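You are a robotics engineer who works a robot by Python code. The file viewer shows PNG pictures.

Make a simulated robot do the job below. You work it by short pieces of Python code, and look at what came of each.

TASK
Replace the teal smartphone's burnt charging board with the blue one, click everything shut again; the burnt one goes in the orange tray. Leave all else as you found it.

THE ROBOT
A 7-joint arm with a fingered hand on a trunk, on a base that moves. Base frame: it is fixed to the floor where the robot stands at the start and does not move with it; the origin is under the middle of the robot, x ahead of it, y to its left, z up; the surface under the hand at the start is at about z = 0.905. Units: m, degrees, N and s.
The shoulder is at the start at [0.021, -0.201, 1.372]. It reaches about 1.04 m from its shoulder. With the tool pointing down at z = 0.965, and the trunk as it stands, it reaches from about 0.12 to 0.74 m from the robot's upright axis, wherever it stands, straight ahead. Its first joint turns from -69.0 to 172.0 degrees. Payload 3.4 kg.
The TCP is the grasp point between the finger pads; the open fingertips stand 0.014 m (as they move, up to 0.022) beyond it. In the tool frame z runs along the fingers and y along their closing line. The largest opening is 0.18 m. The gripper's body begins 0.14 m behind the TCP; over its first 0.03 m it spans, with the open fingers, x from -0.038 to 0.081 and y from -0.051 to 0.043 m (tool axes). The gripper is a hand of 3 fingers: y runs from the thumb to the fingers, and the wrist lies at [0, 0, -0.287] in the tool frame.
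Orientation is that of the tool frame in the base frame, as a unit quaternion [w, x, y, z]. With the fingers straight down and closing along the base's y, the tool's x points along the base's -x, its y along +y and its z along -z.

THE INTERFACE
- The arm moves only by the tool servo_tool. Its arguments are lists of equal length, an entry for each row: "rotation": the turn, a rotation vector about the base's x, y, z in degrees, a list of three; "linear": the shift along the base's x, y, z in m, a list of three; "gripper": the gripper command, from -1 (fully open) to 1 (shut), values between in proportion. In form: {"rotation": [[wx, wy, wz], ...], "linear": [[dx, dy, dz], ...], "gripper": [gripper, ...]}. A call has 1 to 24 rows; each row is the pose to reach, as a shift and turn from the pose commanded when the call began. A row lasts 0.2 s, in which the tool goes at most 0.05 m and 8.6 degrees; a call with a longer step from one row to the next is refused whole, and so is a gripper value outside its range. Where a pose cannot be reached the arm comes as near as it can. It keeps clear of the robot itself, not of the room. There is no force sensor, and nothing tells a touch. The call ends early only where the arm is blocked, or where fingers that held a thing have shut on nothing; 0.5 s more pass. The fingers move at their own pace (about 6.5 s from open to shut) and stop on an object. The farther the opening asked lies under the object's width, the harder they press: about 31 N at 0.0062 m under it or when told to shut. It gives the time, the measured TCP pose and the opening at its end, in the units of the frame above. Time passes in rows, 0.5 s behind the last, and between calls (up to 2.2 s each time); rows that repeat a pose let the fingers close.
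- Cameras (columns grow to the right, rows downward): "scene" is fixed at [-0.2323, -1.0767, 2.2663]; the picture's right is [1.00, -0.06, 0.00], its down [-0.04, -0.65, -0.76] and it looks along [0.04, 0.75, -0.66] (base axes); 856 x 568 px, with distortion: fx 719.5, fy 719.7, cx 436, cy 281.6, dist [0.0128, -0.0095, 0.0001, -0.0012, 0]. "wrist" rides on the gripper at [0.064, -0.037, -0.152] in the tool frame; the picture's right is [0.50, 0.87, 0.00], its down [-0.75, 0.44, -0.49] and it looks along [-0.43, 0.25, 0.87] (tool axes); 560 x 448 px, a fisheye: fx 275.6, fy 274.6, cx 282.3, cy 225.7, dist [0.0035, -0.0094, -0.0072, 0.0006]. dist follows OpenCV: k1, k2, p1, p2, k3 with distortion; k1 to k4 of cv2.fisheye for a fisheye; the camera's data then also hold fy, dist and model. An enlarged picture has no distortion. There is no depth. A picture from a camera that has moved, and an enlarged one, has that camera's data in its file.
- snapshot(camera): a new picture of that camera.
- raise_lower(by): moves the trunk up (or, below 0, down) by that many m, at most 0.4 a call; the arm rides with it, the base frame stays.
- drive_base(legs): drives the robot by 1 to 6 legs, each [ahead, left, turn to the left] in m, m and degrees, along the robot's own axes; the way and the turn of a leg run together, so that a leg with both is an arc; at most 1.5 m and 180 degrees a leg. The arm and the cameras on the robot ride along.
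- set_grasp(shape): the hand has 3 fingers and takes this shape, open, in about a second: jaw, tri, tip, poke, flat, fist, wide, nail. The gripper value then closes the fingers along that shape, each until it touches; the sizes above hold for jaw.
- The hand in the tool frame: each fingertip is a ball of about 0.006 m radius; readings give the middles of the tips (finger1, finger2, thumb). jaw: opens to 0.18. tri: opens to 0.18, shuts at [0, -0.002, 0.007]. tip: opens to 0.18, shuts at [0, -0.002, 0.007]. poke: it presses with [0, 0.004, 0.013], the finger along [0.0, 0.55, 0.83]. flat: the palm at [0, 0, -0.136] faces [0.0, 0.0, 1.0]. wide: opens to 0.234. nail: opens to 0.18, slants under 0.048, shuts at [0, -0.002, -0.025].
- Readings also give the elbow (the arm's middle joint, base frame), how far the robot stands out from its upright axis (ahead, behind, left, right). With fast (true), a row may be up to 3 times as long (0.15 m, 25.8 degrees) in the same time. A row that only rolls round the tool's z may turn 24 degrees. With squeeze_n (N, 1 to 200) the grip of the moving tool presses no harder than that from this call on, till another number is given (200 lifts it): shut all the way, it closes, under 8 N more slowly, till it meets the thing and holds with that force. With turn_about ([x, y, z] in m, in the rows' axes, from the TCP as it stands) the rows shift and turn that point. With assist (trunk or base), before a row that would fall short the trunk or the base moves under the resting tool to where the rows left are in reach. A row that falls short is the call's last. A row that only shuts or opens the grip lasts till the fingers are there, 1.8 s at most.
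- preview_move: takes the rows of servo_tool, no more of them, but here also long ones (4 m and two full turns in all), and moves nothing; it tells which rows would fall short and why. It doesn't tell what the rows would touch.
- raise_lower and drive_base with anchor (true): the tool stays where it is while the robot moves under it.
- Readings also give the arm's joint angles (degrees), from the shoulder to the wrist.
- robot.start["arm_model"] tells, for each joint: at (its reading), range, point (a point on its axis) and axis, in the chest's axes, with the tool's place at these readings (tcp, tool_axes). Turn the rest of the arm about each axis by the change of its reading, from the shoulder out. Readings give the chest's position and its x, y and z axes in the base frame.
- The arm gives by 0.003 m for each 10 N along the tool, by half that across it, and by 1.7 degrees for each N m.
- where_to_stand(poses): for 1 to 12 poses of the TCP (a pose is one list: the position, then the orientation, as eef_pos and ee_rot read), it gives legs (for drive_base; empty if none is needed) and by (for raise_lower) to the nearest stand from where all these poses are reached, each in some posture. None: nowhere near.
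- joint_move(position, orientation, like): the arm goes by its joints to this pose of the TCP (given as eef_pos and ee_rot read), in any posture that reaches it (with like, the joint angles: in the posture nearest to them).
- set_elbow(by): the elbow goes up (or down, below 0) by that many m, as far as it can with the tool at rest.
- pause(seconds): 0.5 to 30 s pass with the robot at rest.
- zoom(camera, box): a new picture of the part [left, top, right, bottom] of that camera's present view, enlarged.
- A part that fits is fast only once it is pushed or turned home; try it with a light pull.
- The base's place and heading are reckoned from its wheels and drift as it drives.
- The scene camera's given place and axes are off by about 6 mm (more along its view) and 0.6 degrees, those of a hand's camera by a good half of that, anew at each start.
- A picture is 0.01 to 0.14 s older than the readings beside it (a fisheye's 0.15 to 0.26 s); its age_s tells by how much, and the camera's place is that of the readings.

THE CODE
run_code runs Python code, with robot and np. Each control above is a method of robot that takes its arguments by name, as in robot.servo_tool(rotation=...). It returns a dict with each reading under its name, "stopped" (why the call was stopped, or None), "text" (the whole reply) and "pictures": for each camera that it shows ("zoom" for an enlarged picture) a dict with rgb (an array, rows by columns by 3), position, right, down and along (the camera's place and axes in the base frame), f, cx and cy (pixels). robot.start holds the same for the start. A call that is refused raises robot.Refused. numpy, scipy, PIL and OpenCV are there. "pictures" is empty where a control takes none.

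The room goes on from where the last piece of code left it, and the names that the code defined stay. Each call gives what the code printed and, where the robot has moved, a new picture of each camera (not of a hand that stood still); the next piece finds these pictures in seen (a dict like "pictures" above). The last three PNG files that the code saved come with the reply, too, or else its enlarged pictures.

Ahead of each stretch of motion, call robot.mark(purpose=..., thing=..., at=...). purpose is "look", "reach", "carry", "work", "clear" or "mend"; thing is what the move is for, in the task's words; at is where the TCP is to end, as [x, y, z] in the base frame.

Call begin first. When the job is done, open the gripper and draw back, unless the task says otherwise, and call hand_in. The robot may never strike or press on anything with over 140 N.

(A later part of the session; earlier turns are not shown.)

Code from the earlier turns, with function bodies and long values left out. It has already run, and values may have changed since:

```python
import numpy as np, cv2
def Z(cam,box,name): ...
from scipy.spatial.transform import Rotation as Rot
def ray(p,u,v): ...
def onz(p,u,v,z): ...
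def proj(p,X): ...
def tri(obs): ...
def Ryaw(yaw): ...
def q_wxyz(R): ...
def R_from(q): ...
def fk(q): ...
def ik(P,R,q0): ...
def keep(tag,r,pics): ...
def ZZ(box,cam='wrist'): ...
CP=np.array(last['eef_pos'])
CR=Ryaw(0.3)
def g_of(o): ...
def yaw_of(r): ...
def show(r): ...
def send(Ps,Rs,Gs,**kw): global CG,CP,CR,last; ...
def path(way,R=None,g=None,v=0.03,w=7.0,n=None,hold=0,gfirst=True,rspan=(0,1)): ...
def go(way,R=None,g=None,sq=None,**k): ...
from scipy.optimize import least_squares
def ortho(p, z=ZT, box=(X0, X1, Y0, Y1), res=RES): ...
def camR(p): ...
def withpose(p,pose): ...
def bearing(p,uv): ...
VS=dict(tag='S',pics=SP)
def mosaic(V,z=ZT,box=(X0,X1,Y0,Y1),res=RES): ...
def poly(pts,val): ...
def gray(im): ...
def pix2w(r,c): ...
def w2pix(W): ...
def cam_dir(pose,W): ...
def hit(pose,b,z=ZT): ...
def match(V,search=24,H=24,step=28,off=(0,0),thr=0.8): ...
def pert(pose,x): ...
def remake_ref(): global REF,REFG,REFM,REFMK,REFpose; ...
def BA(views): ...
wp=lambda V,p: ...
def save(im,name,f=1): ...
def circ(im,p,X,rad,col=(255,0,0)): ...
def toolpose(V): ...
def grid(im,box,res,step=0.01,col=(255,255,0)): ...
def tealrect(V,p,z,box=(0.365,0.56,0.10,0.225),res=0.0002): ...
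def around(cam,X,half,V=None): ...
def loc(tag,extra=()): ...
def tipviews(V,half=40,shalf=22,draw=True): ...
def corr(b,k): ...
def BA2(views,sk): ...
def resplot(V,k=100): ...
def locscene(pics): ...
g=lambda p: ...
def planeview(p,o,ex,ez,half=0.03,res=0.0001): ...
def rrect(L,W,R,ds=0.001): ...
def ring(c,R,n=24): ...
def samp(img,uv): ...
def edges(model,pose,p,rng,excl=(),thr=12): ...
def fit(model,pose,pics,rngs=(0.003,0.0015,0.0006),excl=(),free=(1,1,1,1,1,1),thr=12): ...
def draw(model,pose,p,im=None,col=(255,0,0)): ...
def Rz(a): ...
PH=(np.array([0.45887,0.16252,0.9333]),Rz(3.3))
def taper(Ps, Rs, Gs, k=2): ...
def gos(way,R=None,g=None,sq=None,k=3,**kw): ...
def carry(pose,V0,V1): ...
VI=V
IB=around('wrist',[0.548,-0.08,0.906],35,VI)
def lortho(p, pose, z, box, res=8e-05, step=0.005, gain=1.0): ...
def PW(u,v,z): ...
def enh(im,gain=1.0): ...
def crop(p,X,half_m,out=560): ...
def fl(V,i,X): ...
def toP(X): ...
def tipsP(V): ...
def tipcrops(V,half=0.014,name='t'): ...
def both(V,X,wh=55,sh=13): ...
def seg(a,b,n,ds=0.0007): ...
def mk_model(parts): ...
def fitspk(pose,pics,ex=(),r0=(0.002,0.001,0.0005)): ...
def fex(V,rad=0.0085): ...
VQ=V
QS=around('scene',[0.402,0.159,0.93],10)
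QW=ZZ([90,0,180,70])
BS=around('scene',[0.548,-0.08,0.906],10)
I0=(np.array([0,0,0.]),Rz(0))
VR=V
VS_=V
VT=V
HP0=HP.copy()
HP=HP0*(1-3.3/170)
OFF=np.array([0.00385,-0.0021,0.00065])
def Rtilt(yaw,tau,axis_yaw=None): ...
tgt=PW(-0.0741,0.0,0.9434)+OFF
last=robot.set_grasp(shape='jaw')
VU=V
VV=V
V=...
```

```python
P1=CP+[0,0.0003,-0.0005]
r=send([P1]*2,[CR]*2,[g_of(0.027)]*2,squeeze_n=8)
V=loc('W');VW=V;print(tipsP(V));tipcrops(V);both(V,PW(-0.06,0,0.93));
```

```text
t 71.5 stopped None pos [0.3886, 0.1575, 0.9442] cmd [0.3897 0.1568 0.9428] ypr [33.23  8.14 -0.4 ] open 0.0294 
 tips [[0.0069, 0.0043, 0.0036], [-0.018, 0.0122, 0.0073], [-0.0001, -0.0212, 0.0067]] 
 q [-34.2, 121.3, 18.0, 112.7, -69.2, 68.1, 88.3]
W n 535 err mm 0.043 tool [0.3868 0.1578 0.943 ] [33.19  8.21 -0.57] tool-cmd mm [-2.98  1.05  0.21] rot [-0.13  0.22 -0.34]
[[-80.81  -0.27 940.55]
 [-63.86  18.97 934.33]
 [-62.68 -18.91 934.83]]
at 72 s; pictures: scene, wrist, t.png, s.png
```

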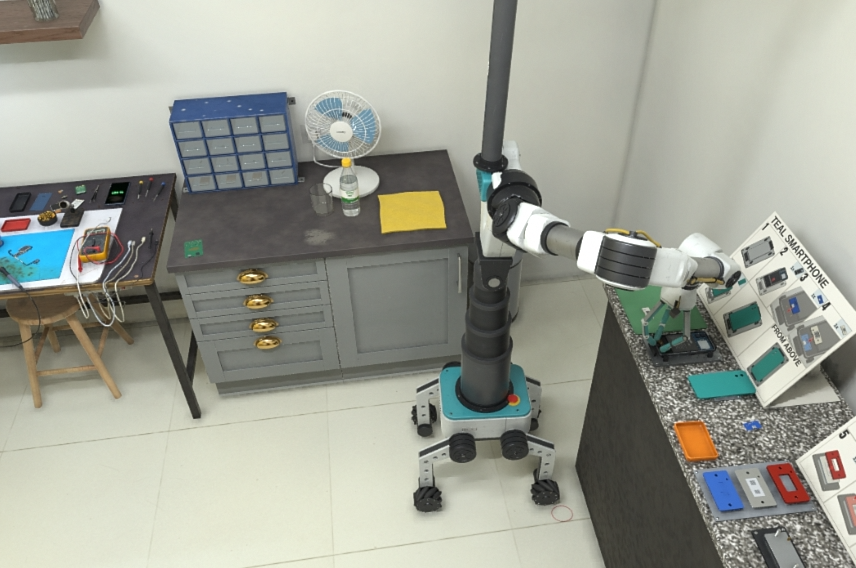

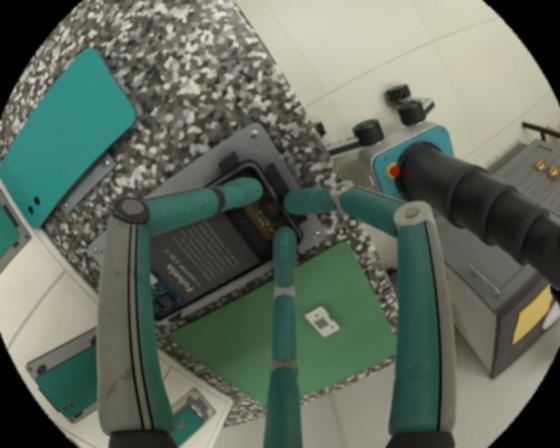

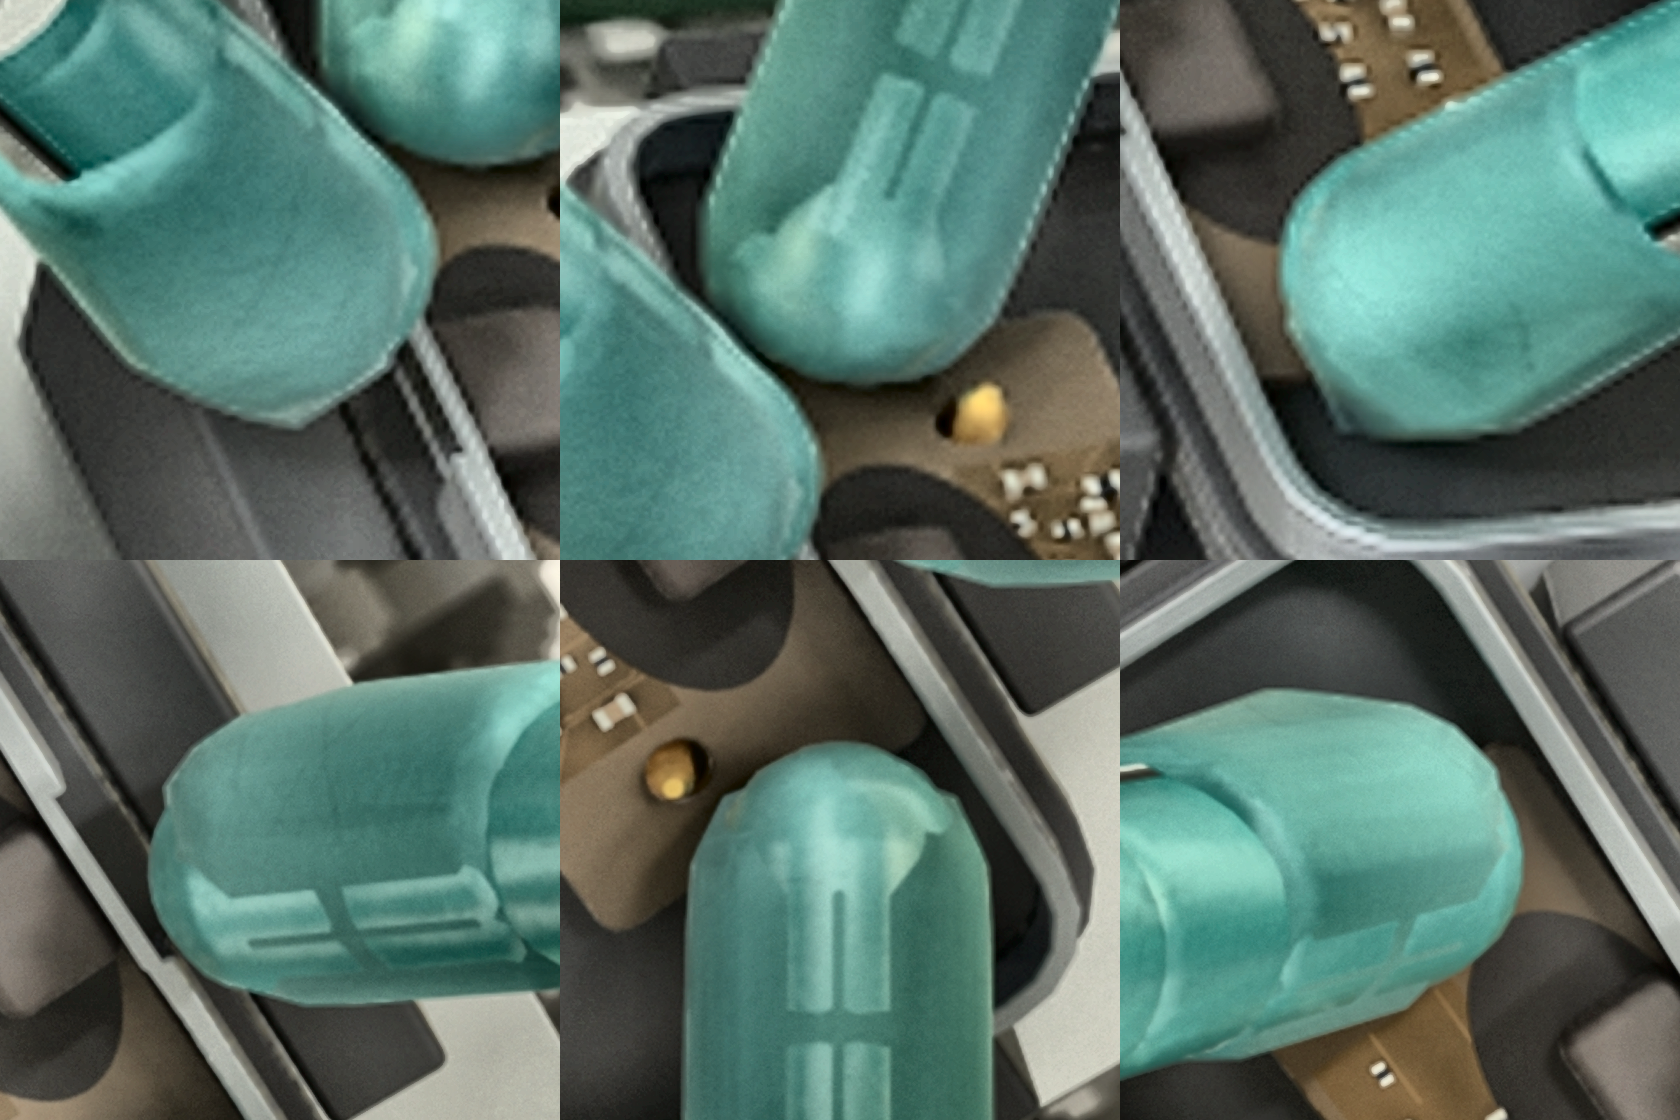

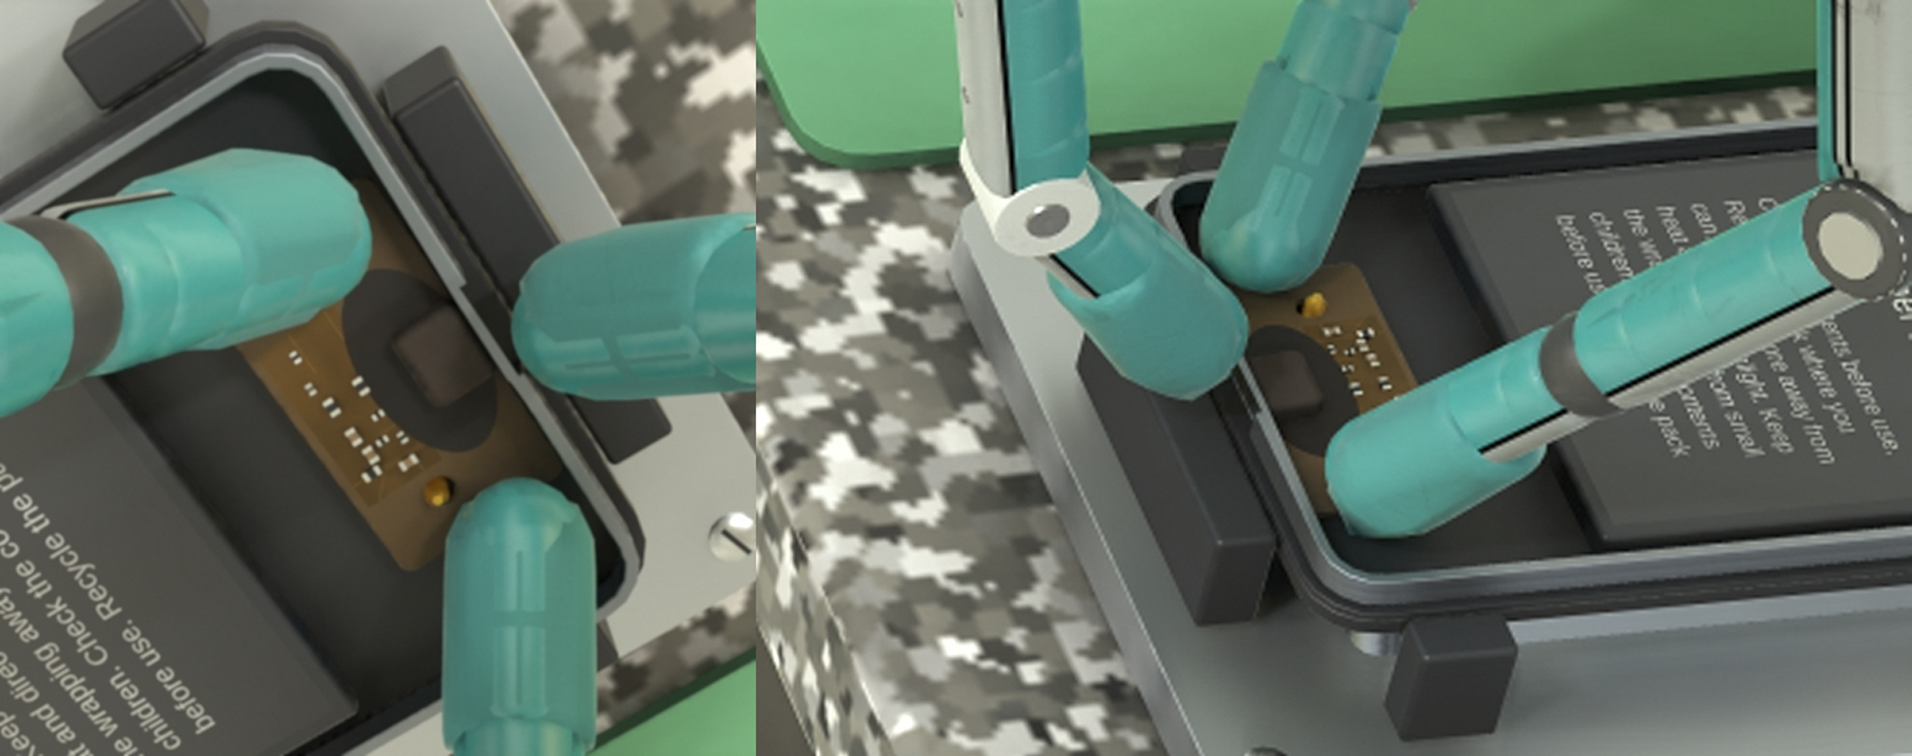

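```python
robot.mark(purpose='work',thing="the burnt charging board",at=list(map(float,CP+[0,0,0.014])))
r=gos([CP+[0.001,-0.0005,0.002],CP+[0.0015,-0.0005,0.014]],n=8,k=2)
V=loc('X');VX=V;print(tipsP(V));tipcrops(V);both(V,PW(-0.06,0,0.938));
```

```text
t 73.8 stopped None pos [0.3896, 0.1582, 0.9573] cmd [0.3912 0.1563 0.9568] ypr [33.33  8.31 -0.21] open 0.0284 
 tips [[0.0085, 0.0043, 0.0029], [-0.0139, 0.0158, 0.0066], [-0.0007, -0.0204, 0.0056]] 
 q [-32.5, 121.2, 18.1, 112.5, -68.1, 69.8, 87.5]
X n 572 err mm 0.055 tool [0.3873 0.1583 0.9564] [33.35  8.32 -0.46] tool-cmd mm [-3.94  2.08 -0.36] rot [ 0.01  0.33 -0.19]
[[-81.52  -0.59 954.9 ]
 [-68.55  20.58 949.27]
 [-61.8  -17.37 949.27]]
at 74 s; pictures: scene, wrist, t.png, s.png
```

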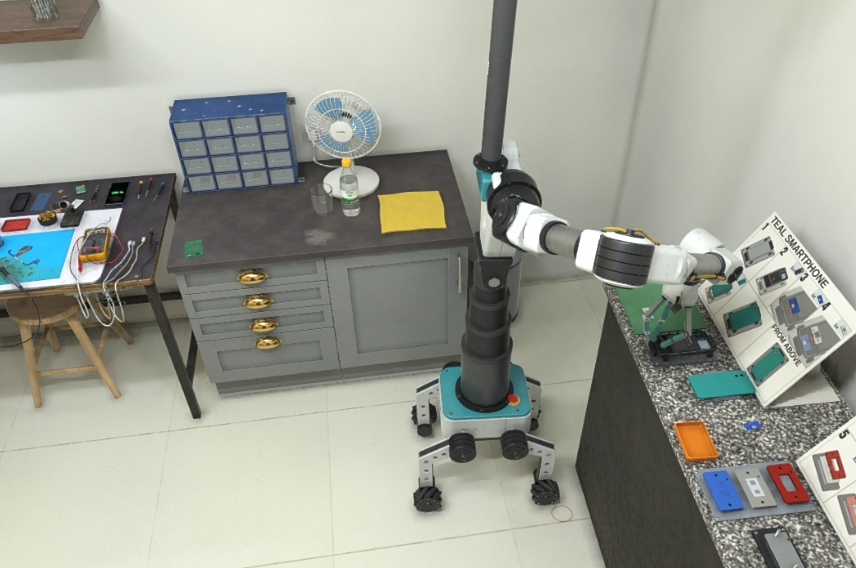

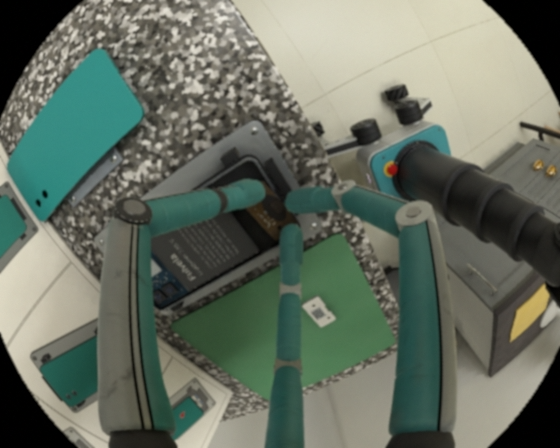

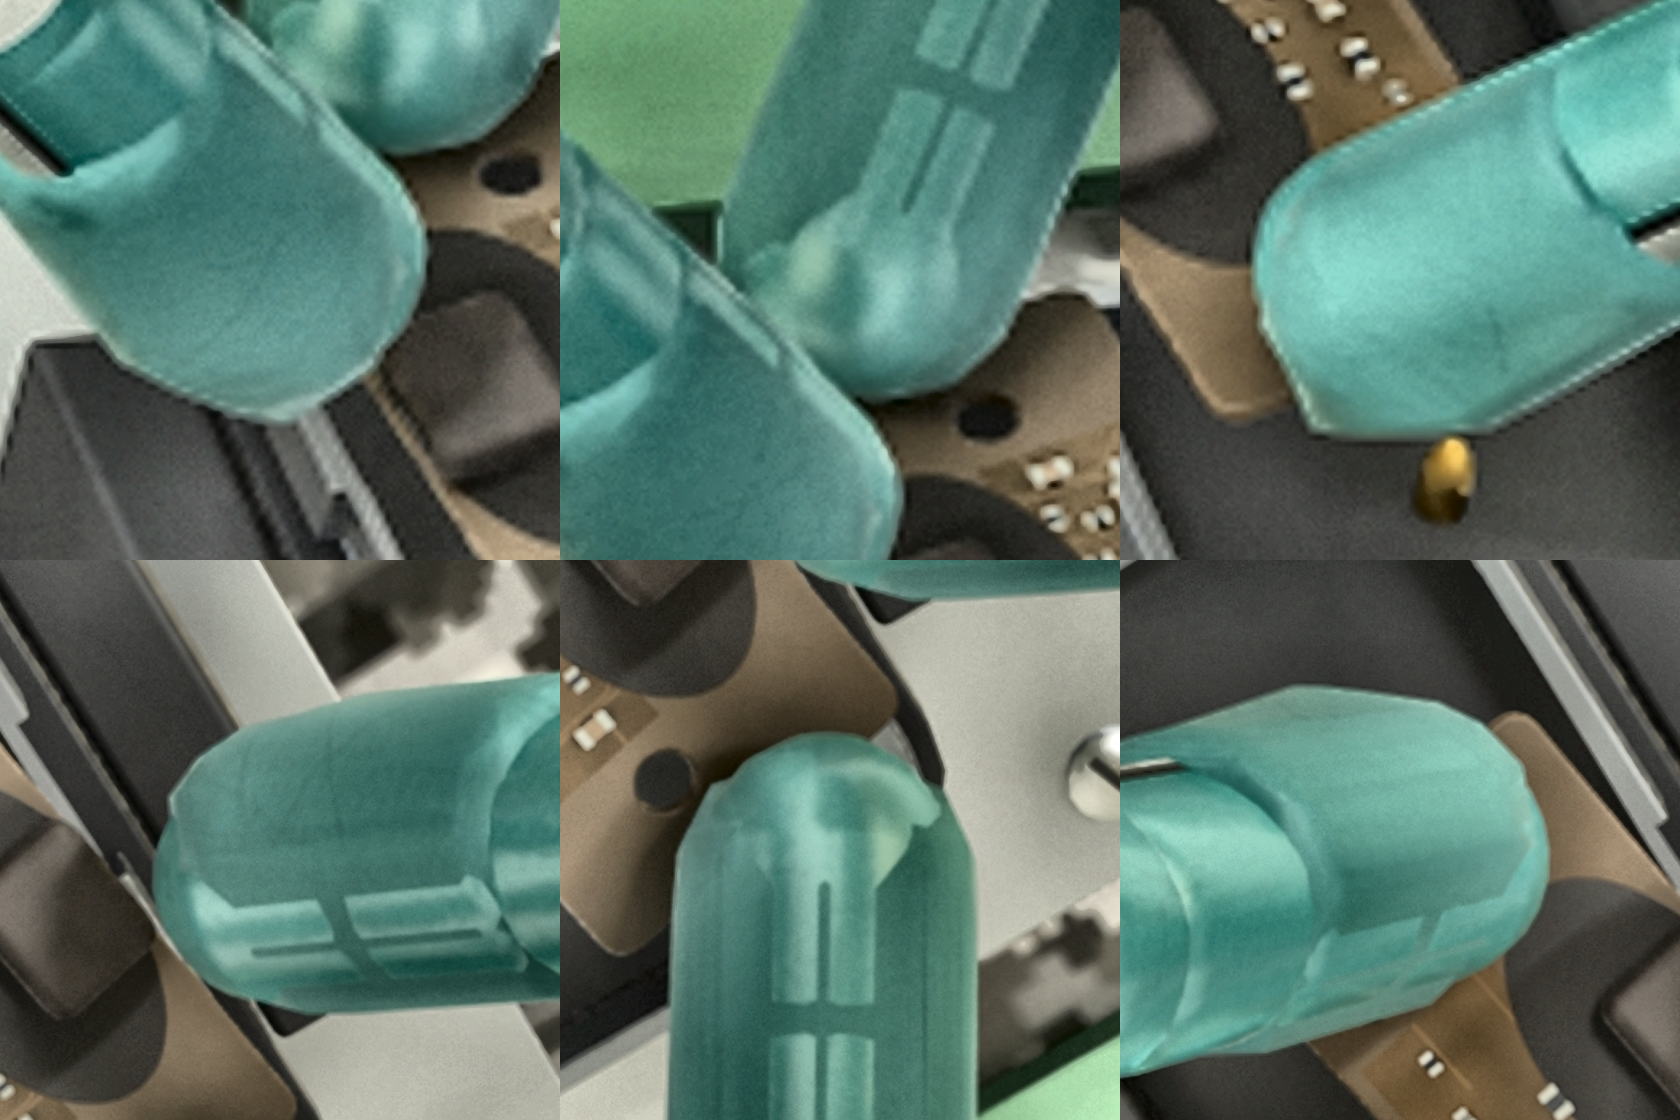

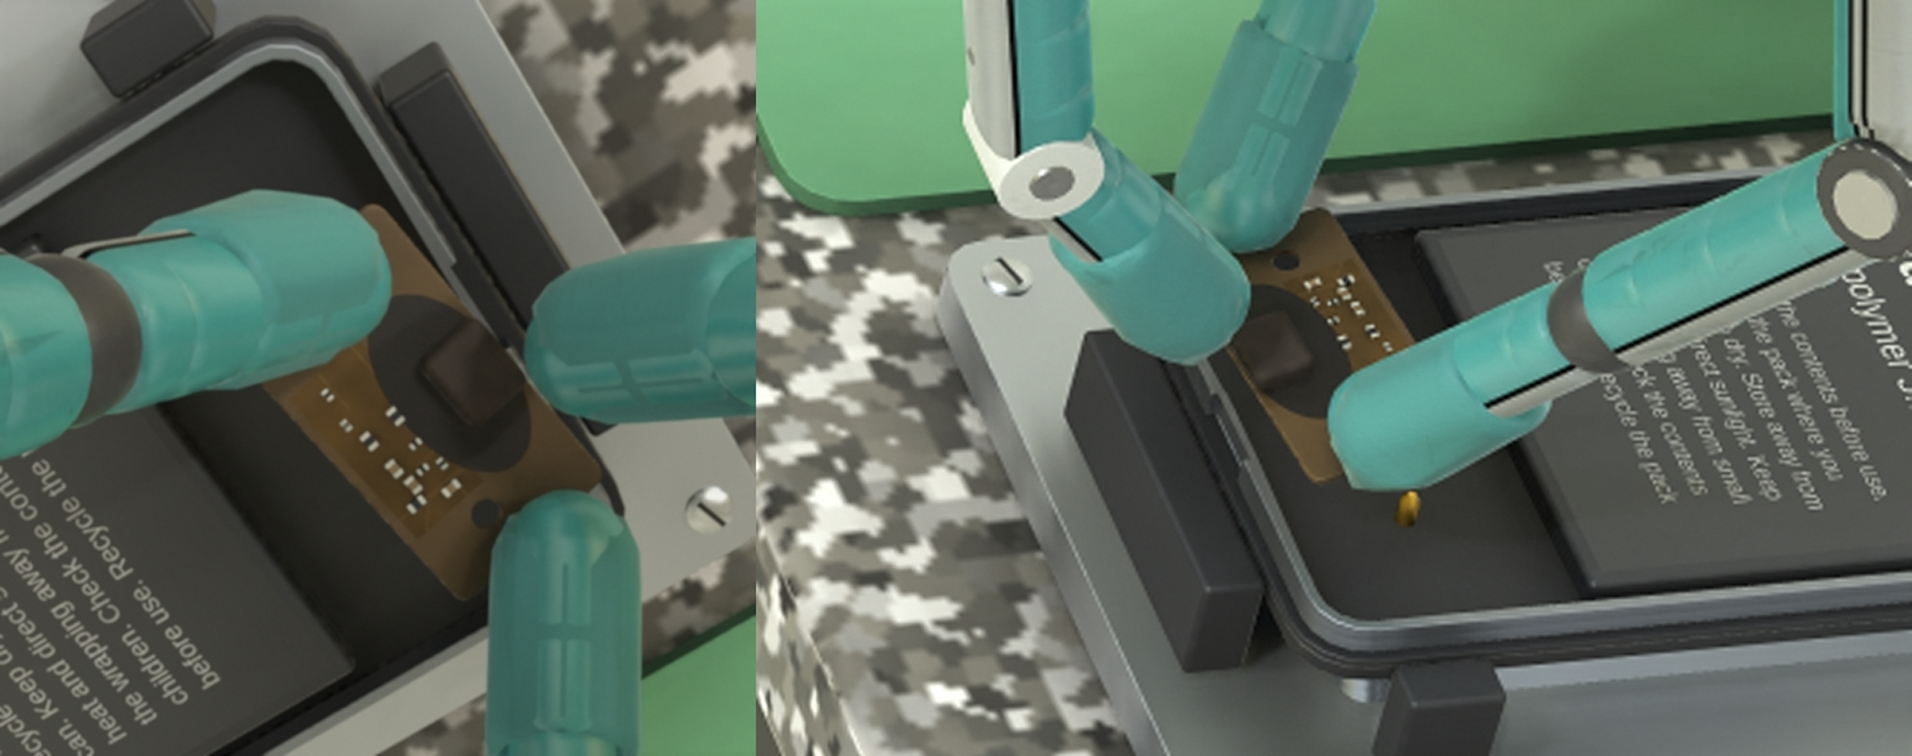

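```python
P,N=rrect(0.020,0.038,0.0015,0.0007);m=~((P[:,0]<0)&(np.abs(P[:,1])<0.0075))
BRD=mk_model([((P[m],N[m]),0.0),(ring([0.002,0.013,0],0.0016),0),(ring([0.006,-0.013,0],0.0016),0)])
BRD_HOME=(PW(-0.060,0,0.9285),PH[1])
b0=fit(BRD,BRD_HOME,[wp(VS,QS),wp(VR,VR['w1']),wp(VQ,QW)],rngs=(0.0007,0.0004),excl=fex(VR),thr=6);print(toP(b0[0]))
pics=[wp(VX,VX['w1']),wp(VS,VX['s1'])]
def fitpts(pose,obs):
    def res(x):
        q=pert(pose,x);return np.concatenate([(proj(p,q[0]+q[1].apply(np.array(P)/1000.))[0]-uv) for p,P,uv in obs])
    s=least_squares(res,np.zeros(6),x_scale=0.001);q=pert(pose,s.x);print('pts',q[0]*1000,q[1].as_euler('ZYX',degrees=True),np.abs(s.fun).max());return q
k=1.35
g=fitpts(BRD_HOME,[(pics[0],(2,13,0),(486/k,515/k)),(pics[0],(9.55,18.55,0),(459/k,600/k)),(pics[0],(-9.55,18.55,0),(601/k,477/k)),(pics[0],(-9.55,-18.55,0),(373/k,206/k)),(pics[1],(2,13,0),(1286/k-560,260/k)),(pics[1],(9.55,18.55,0),(1326/k-560,209/k)),(pics[1],(-9.55,-18.55,0),(1317/k-560,478/k))])
bb_=fit(BRD,g,pics,rngs=(0.0007,0.0004),excl=fex(VX),thr=6);print(toP(bb_[0]))
save(np.hstack([draw(BRD,bb_,pics[0]),draw(BRD,bb_,pics[1])[:560]]),'s',1.35)
TS=around('scene',[0.40,-0.128,0.91],24);tb=(0.35,0.45,-0.2,-0.06)
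save(np.hstack([lortho(wp(VS,TS),I0,z,tb,res=0.0002,step=0.01) for z in (0.907,0.918)]),'o')
```

```text
fit [398.95 158.98 928.14] [ 3.51 -0.52  0.21] n 323 med px 0.34
[[-60.02  -0.08 928.14]]
pts [396.6735 160.9225 943.5155] [ 10.1979 -10.3435   1.8461] 2.0968518809444276
fit [396.44 160.92 943.61] [ 10.   -14.22   1.2 ] n 188 med px 0.35
[[-62.42   2.   943.61]]
at 74 s; pictures: s.png, o.png
```

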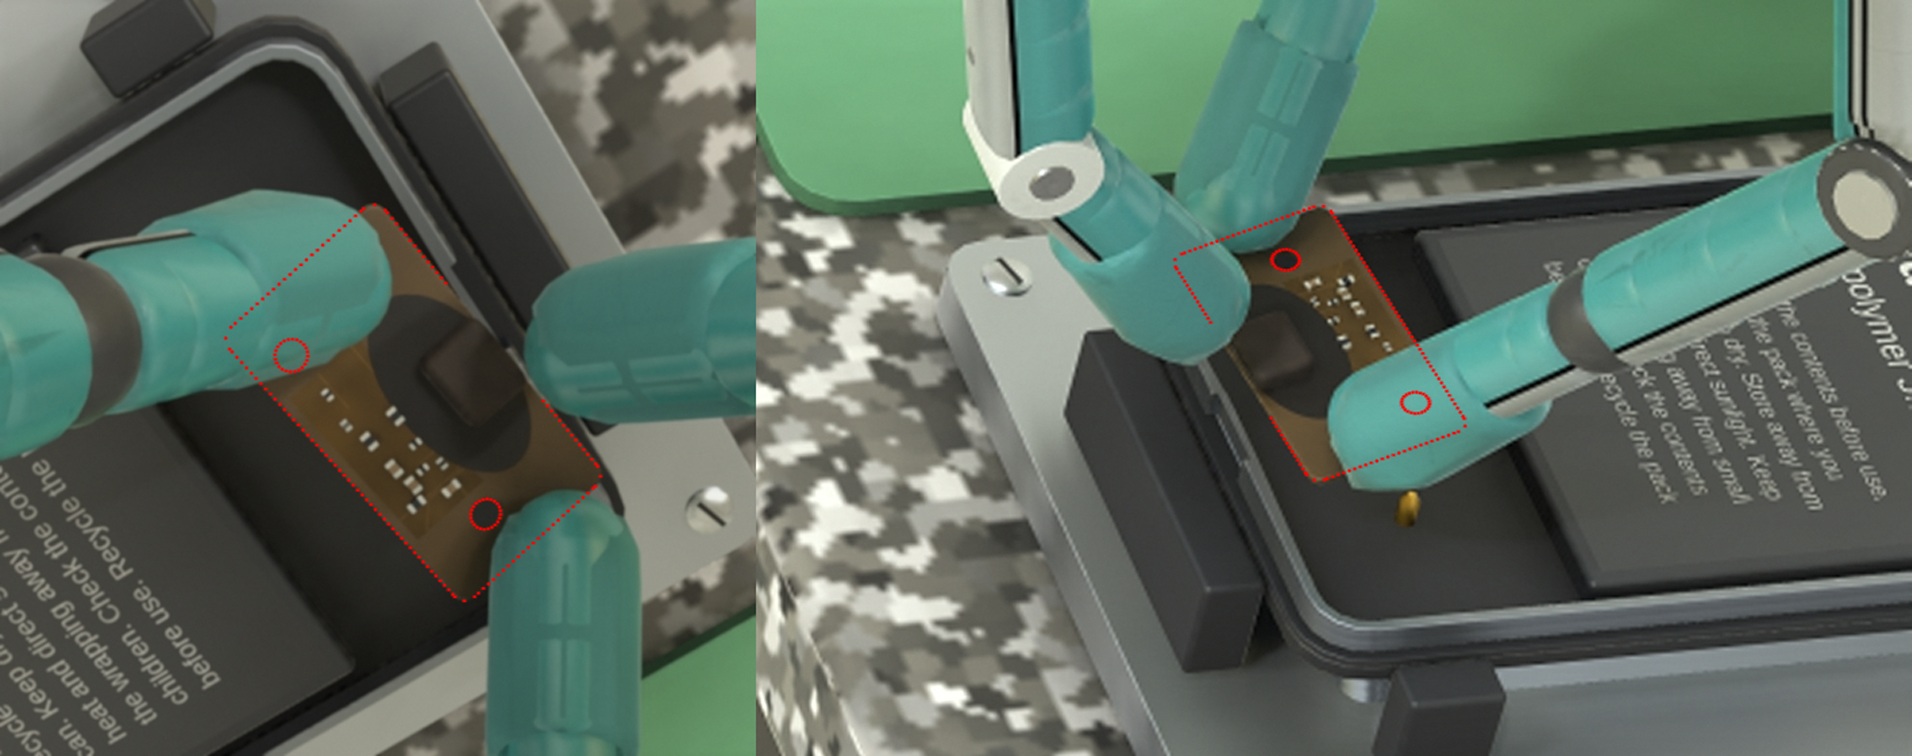

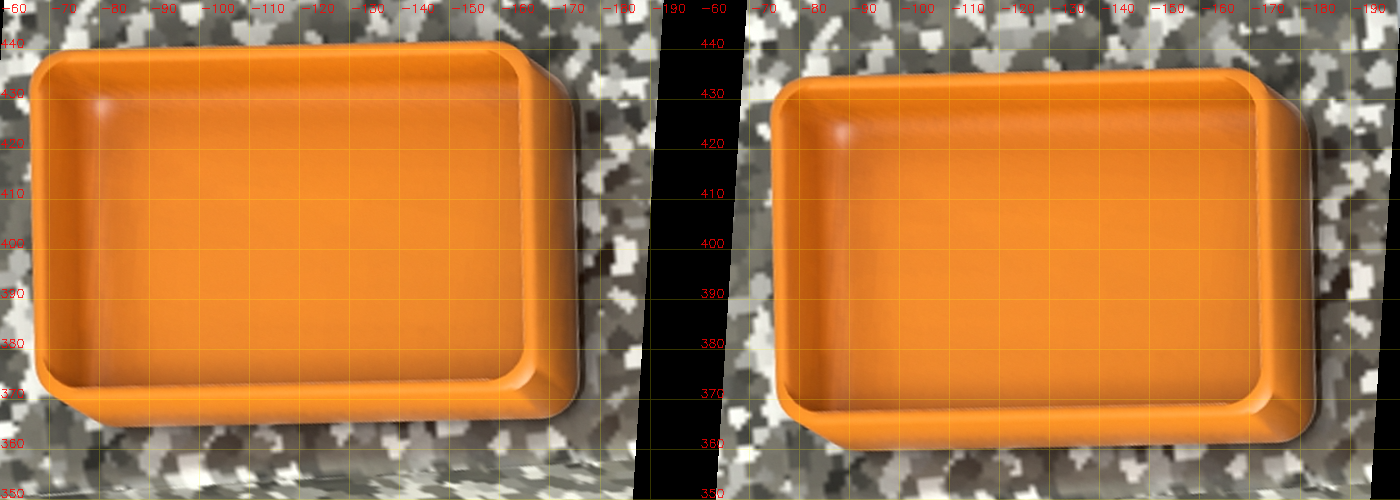

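```python
tgt=np.array([0.403,-0.129,0.9250])
robot.mark(purpose='carry',thing="the burnt charging board, into the orange tray",at=list(map(float,tgt)))
Ps,Rs,Gs=taper(*path([CP+[0.001,-0.03,0.002],tgt+[0,0.02,0.030],tgt+[0,0,0.018],tgt],v=0.028),k=2)
print(robot.preview_move(rotation=[[0,0,0]]*len(Ps),linear=[list(map(float,p-CP)) for p in Ps],gripper=Gs)['text'][:200])
r=send(Ps,Rs,Gs)
V=loc('Y');VY=V;print(r['fingertips']);both(V,np.array([0.405,-0.125,0.91]),wh=85,sh=22);
```

```text
every row is in reach
fingertips at the last pose, as now bent (base frame): [[0.391, -0.127, 0.923], [0.404, -0.107, 0.917], [0.411, -0.144, 0.918]]
t 77.9 stopped None pos [0.4016, -0.1269, 0.9241] cmd [ 0.403 -0.129  0.925] ypr [33.39  8.33 -0.58] open 0.0284 
 tips [[0.0085, 0.0043, 0.0029], [-0.0139, 0.0158, 0.0066], [0.0001, -0.02, 0.0064]] 
 q [-21.4, 102.8, 4.7, 78.4, -76.5, 81.8, 46.7]
Y n 558 err mm 0.071 tool [ 0.4003 -0.1268  0.9251] [33.36  8.33 -0.73] tool-cmd mm [-2.69  2.17  0.08] rot [-0.26  0.34 -0.18]
[[0.0085, 0.0043, 0.0029], [-0.0139, 0.0158, 0.0066], [0.0001, -0.02, 0.0064]]
at 78 s; pictures: scene, wrist, s.png
```

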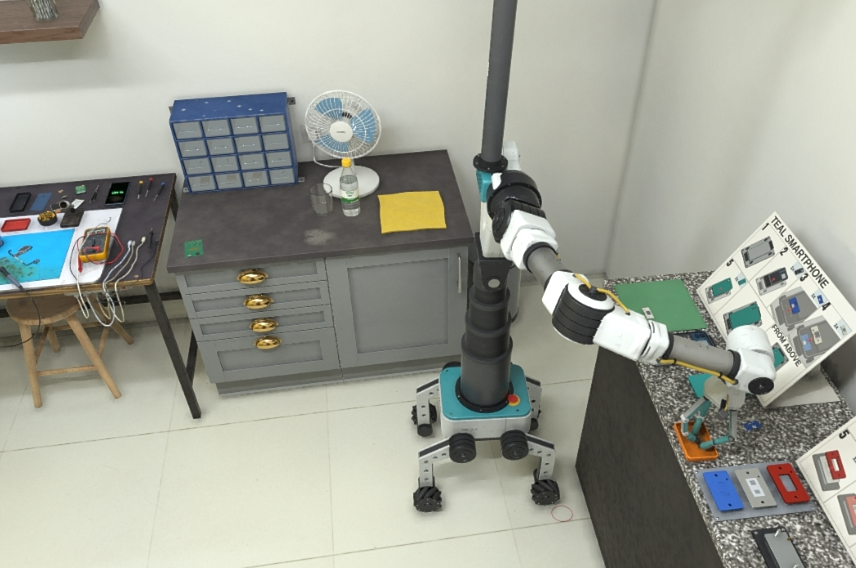

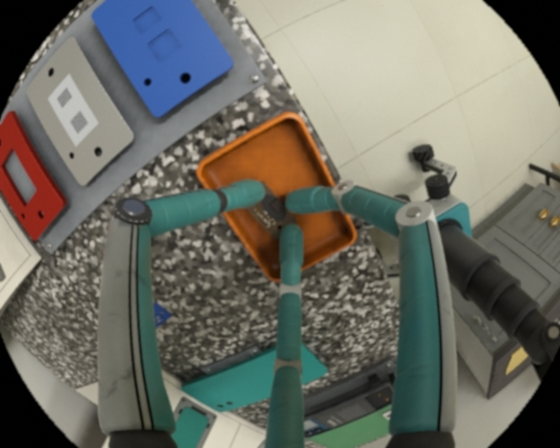

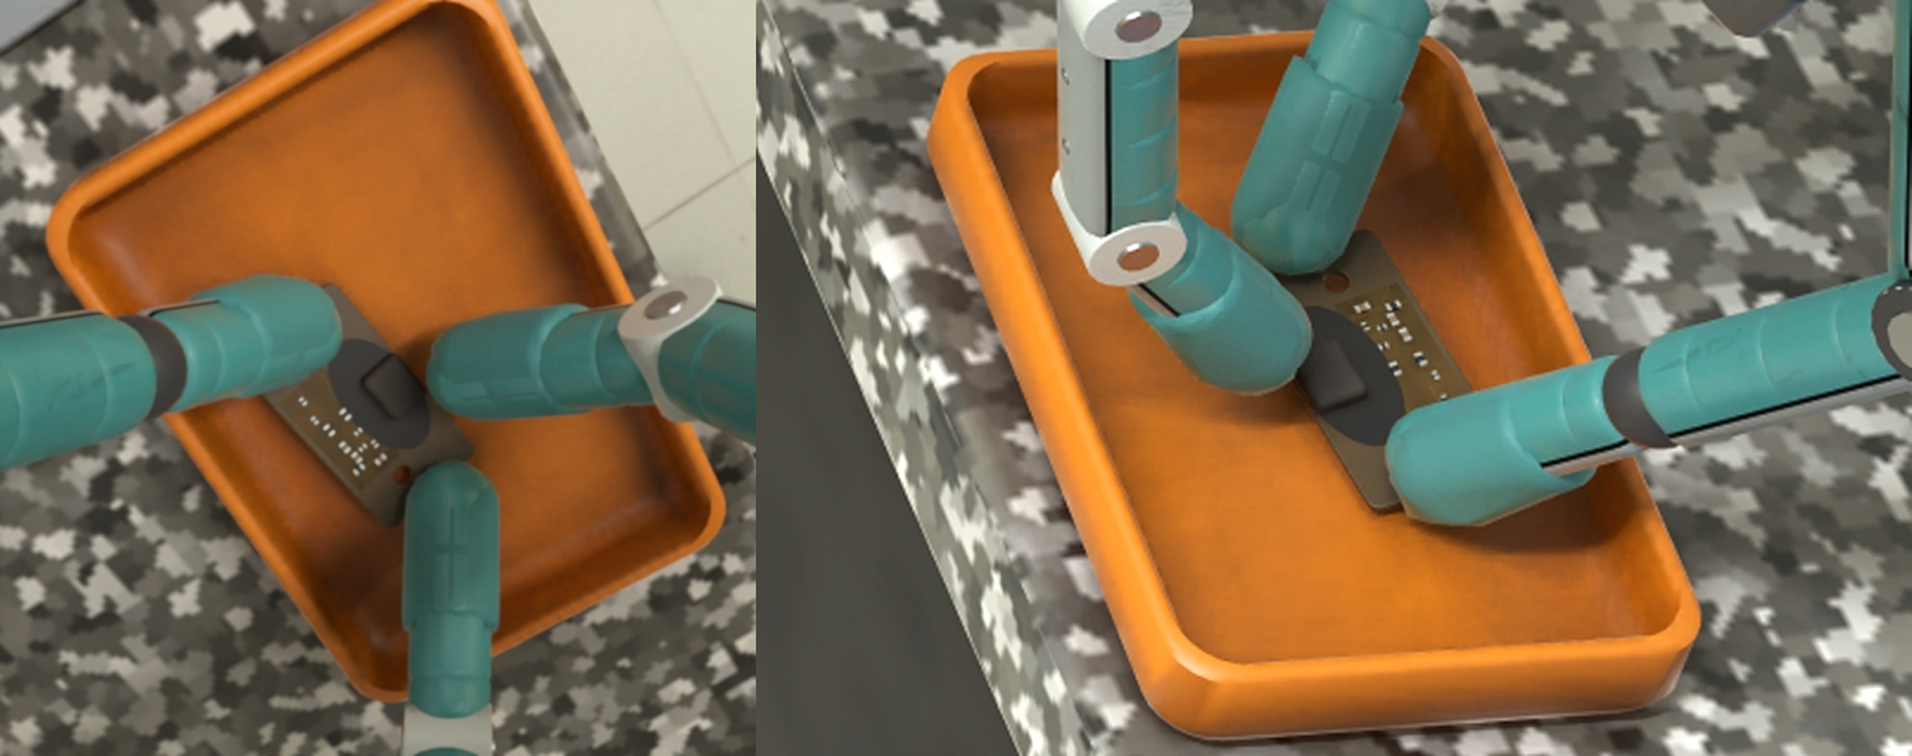

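```python
BLU=fit(BRD,(np.array([0.5492,-0.0856,0.906]),Rz(100.3)),[wp(VI,IB),wp(VS,BS)],rngs=(0.001,0.0005),free=(1,1,0,0,0,1))
yawB=BLU[1].as_euler('ZYX',degrees=True)[0]
def BW(u,v,z):
    w=BLU[0]+BLU[1].apply([u,v,0]);return np.array([w[0],w[1],z])
RB=Rtilt(yawB+30.2,8)
tB=BW(-0.0128,0,0.9212)+[0.0028,-0.0021,0.0]
Ps,Rs,Gs=taper(*path([CP+[0,0,0.03],CP+[0.025,0.005,0.038],tB+[-0.02,-0.004,0.035],tB+[0,0,0.025],tB+[0,0,0.008]],RB,g_of(0.044),w=8.0,rspan=(0.08,0.95)),k=3)
print(len(Ps),tB)
def prev(Ps,Rs,Gs):
    ix=np.unique(np.linspace(0,len(Ps)-1,min(24,len(Ps))).round().astype(int))
    print(robot.preview_move(rotation=[list(map(float,(Rs[i]*CR.inv()).as_rotvec(degrees=True))) for i in ix],linear=[list(map(float,Ps[i]-CP)) for i in ix],gripper=[Gs[i] for i in ix])['text'])
prev(Ps,Rs,Gs)
```

```text
fit [549.19 -85.61 906.  ] [100.5   0.    0. ] n 348 med px 0.38
24 [ 0.5543 -0.1003  0.9212]
every row is in reach
fingertips at the last pose, as now bent (base frame): [[0.554, -0.108, 0.928], [0.532, -0.098, 0.922], [0.568, -0.086, 0.921]]
at 78 s; pictures: scene, wrist
```

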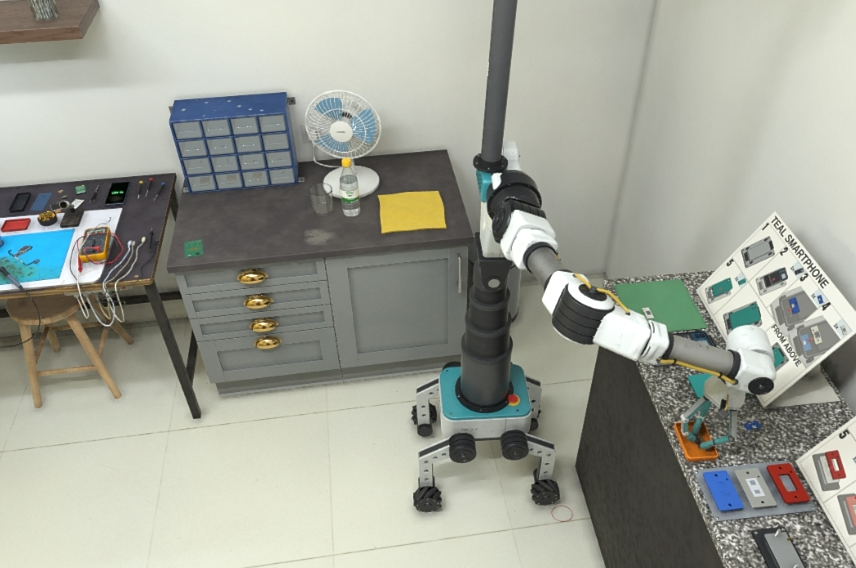

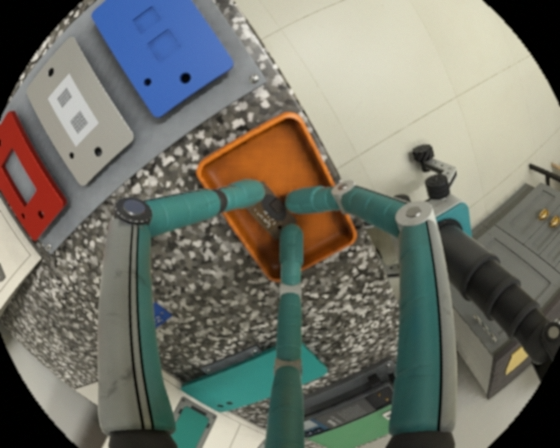

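```python
robot.mark(purpose='clear',thing="the burnt charging board",at=list(map(float,CP+[0,0,0.03])))
P1=CP+[0,0,-0.0006]
r=send([P1,P1],[CR]*2,[g_of(0.044)]*2)
rel=around('wrist',np.array([0.405,-0.125,0.91]),70,VY);save(rel['rgb'],'o')
robot.mark(purpose='reach',thing="the blue charging board",at=list(map(float,tB)))
Ps,Rs,Gs=taper(*path([CP+[0,0,0.03],CP+[0.025,0.005,0.038],tB+[-0.02,-0.004,0.035],tB+[0,0,0.025],tB+[0,0,0.008]],RB,g_of(0.044),n=21,rspan=(0.08,0.95)),k=3)
r=send(Ps,Rs,Gs)
V=loc('Z');VZ=V
def tipsB(V):
    X=np.array([V['tool'][0]+V['tool'][1].apply(t) for t in V['tips']]);o=BLU[1].inv().apply(X-BLU[0]);o[:,2]=X[:,2];return (o*1000).round(2)
print(tipsB(V));tipcrops(V);both(V,BW(0,0,0.912));
```

```text
t 79.7 stopped None pos [0.4007, -0.1271, 0.925] cmd [ 0.403  -0.129   0.9244] ypr [33.5   8.33 -0.59] open 0.0358 
 tips [[0.0141, 0.0091, 0.0044], [-0.0188, 0.0119, 0.0063], [0.0, -0.0214, 0.0058]] 
 q [-21.5, 102.7, 4.7, 78.4, -76.5, 81.6, 46.6]
t 84.6 stopped None pos [0.5519, -0.0972, 0.9296] cmd [ 0.5543 -0.1003  0.9292] ypr [130.37  -1.37  -7.96] open 0.0445 
 tips [[0.024, 0.0134, 0.007], [-0.0247, 0.0154, 0.0074], [-0.0003, -0.0277, 0.0067]] 
 q [-50.0, 118.6, 25.1, 69.1, -70.1, 67.1, -44.6]
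Z n 608 err mm 0.082 tool [ 0.5527 -0.0973  0.9286] [130.23  -1.5   -7.87] tool-cmd mm [-1.65  2.95 -0.56] rot [-0.   -0.07 -0.37]
[[-40.36  -1.6  925.54]
 [  0.43  24.35 919.37]
 [  0.8  -25.17 920.07]]
at 85 s; pictures: scene, wrist, o.png, t.png, s.png
```

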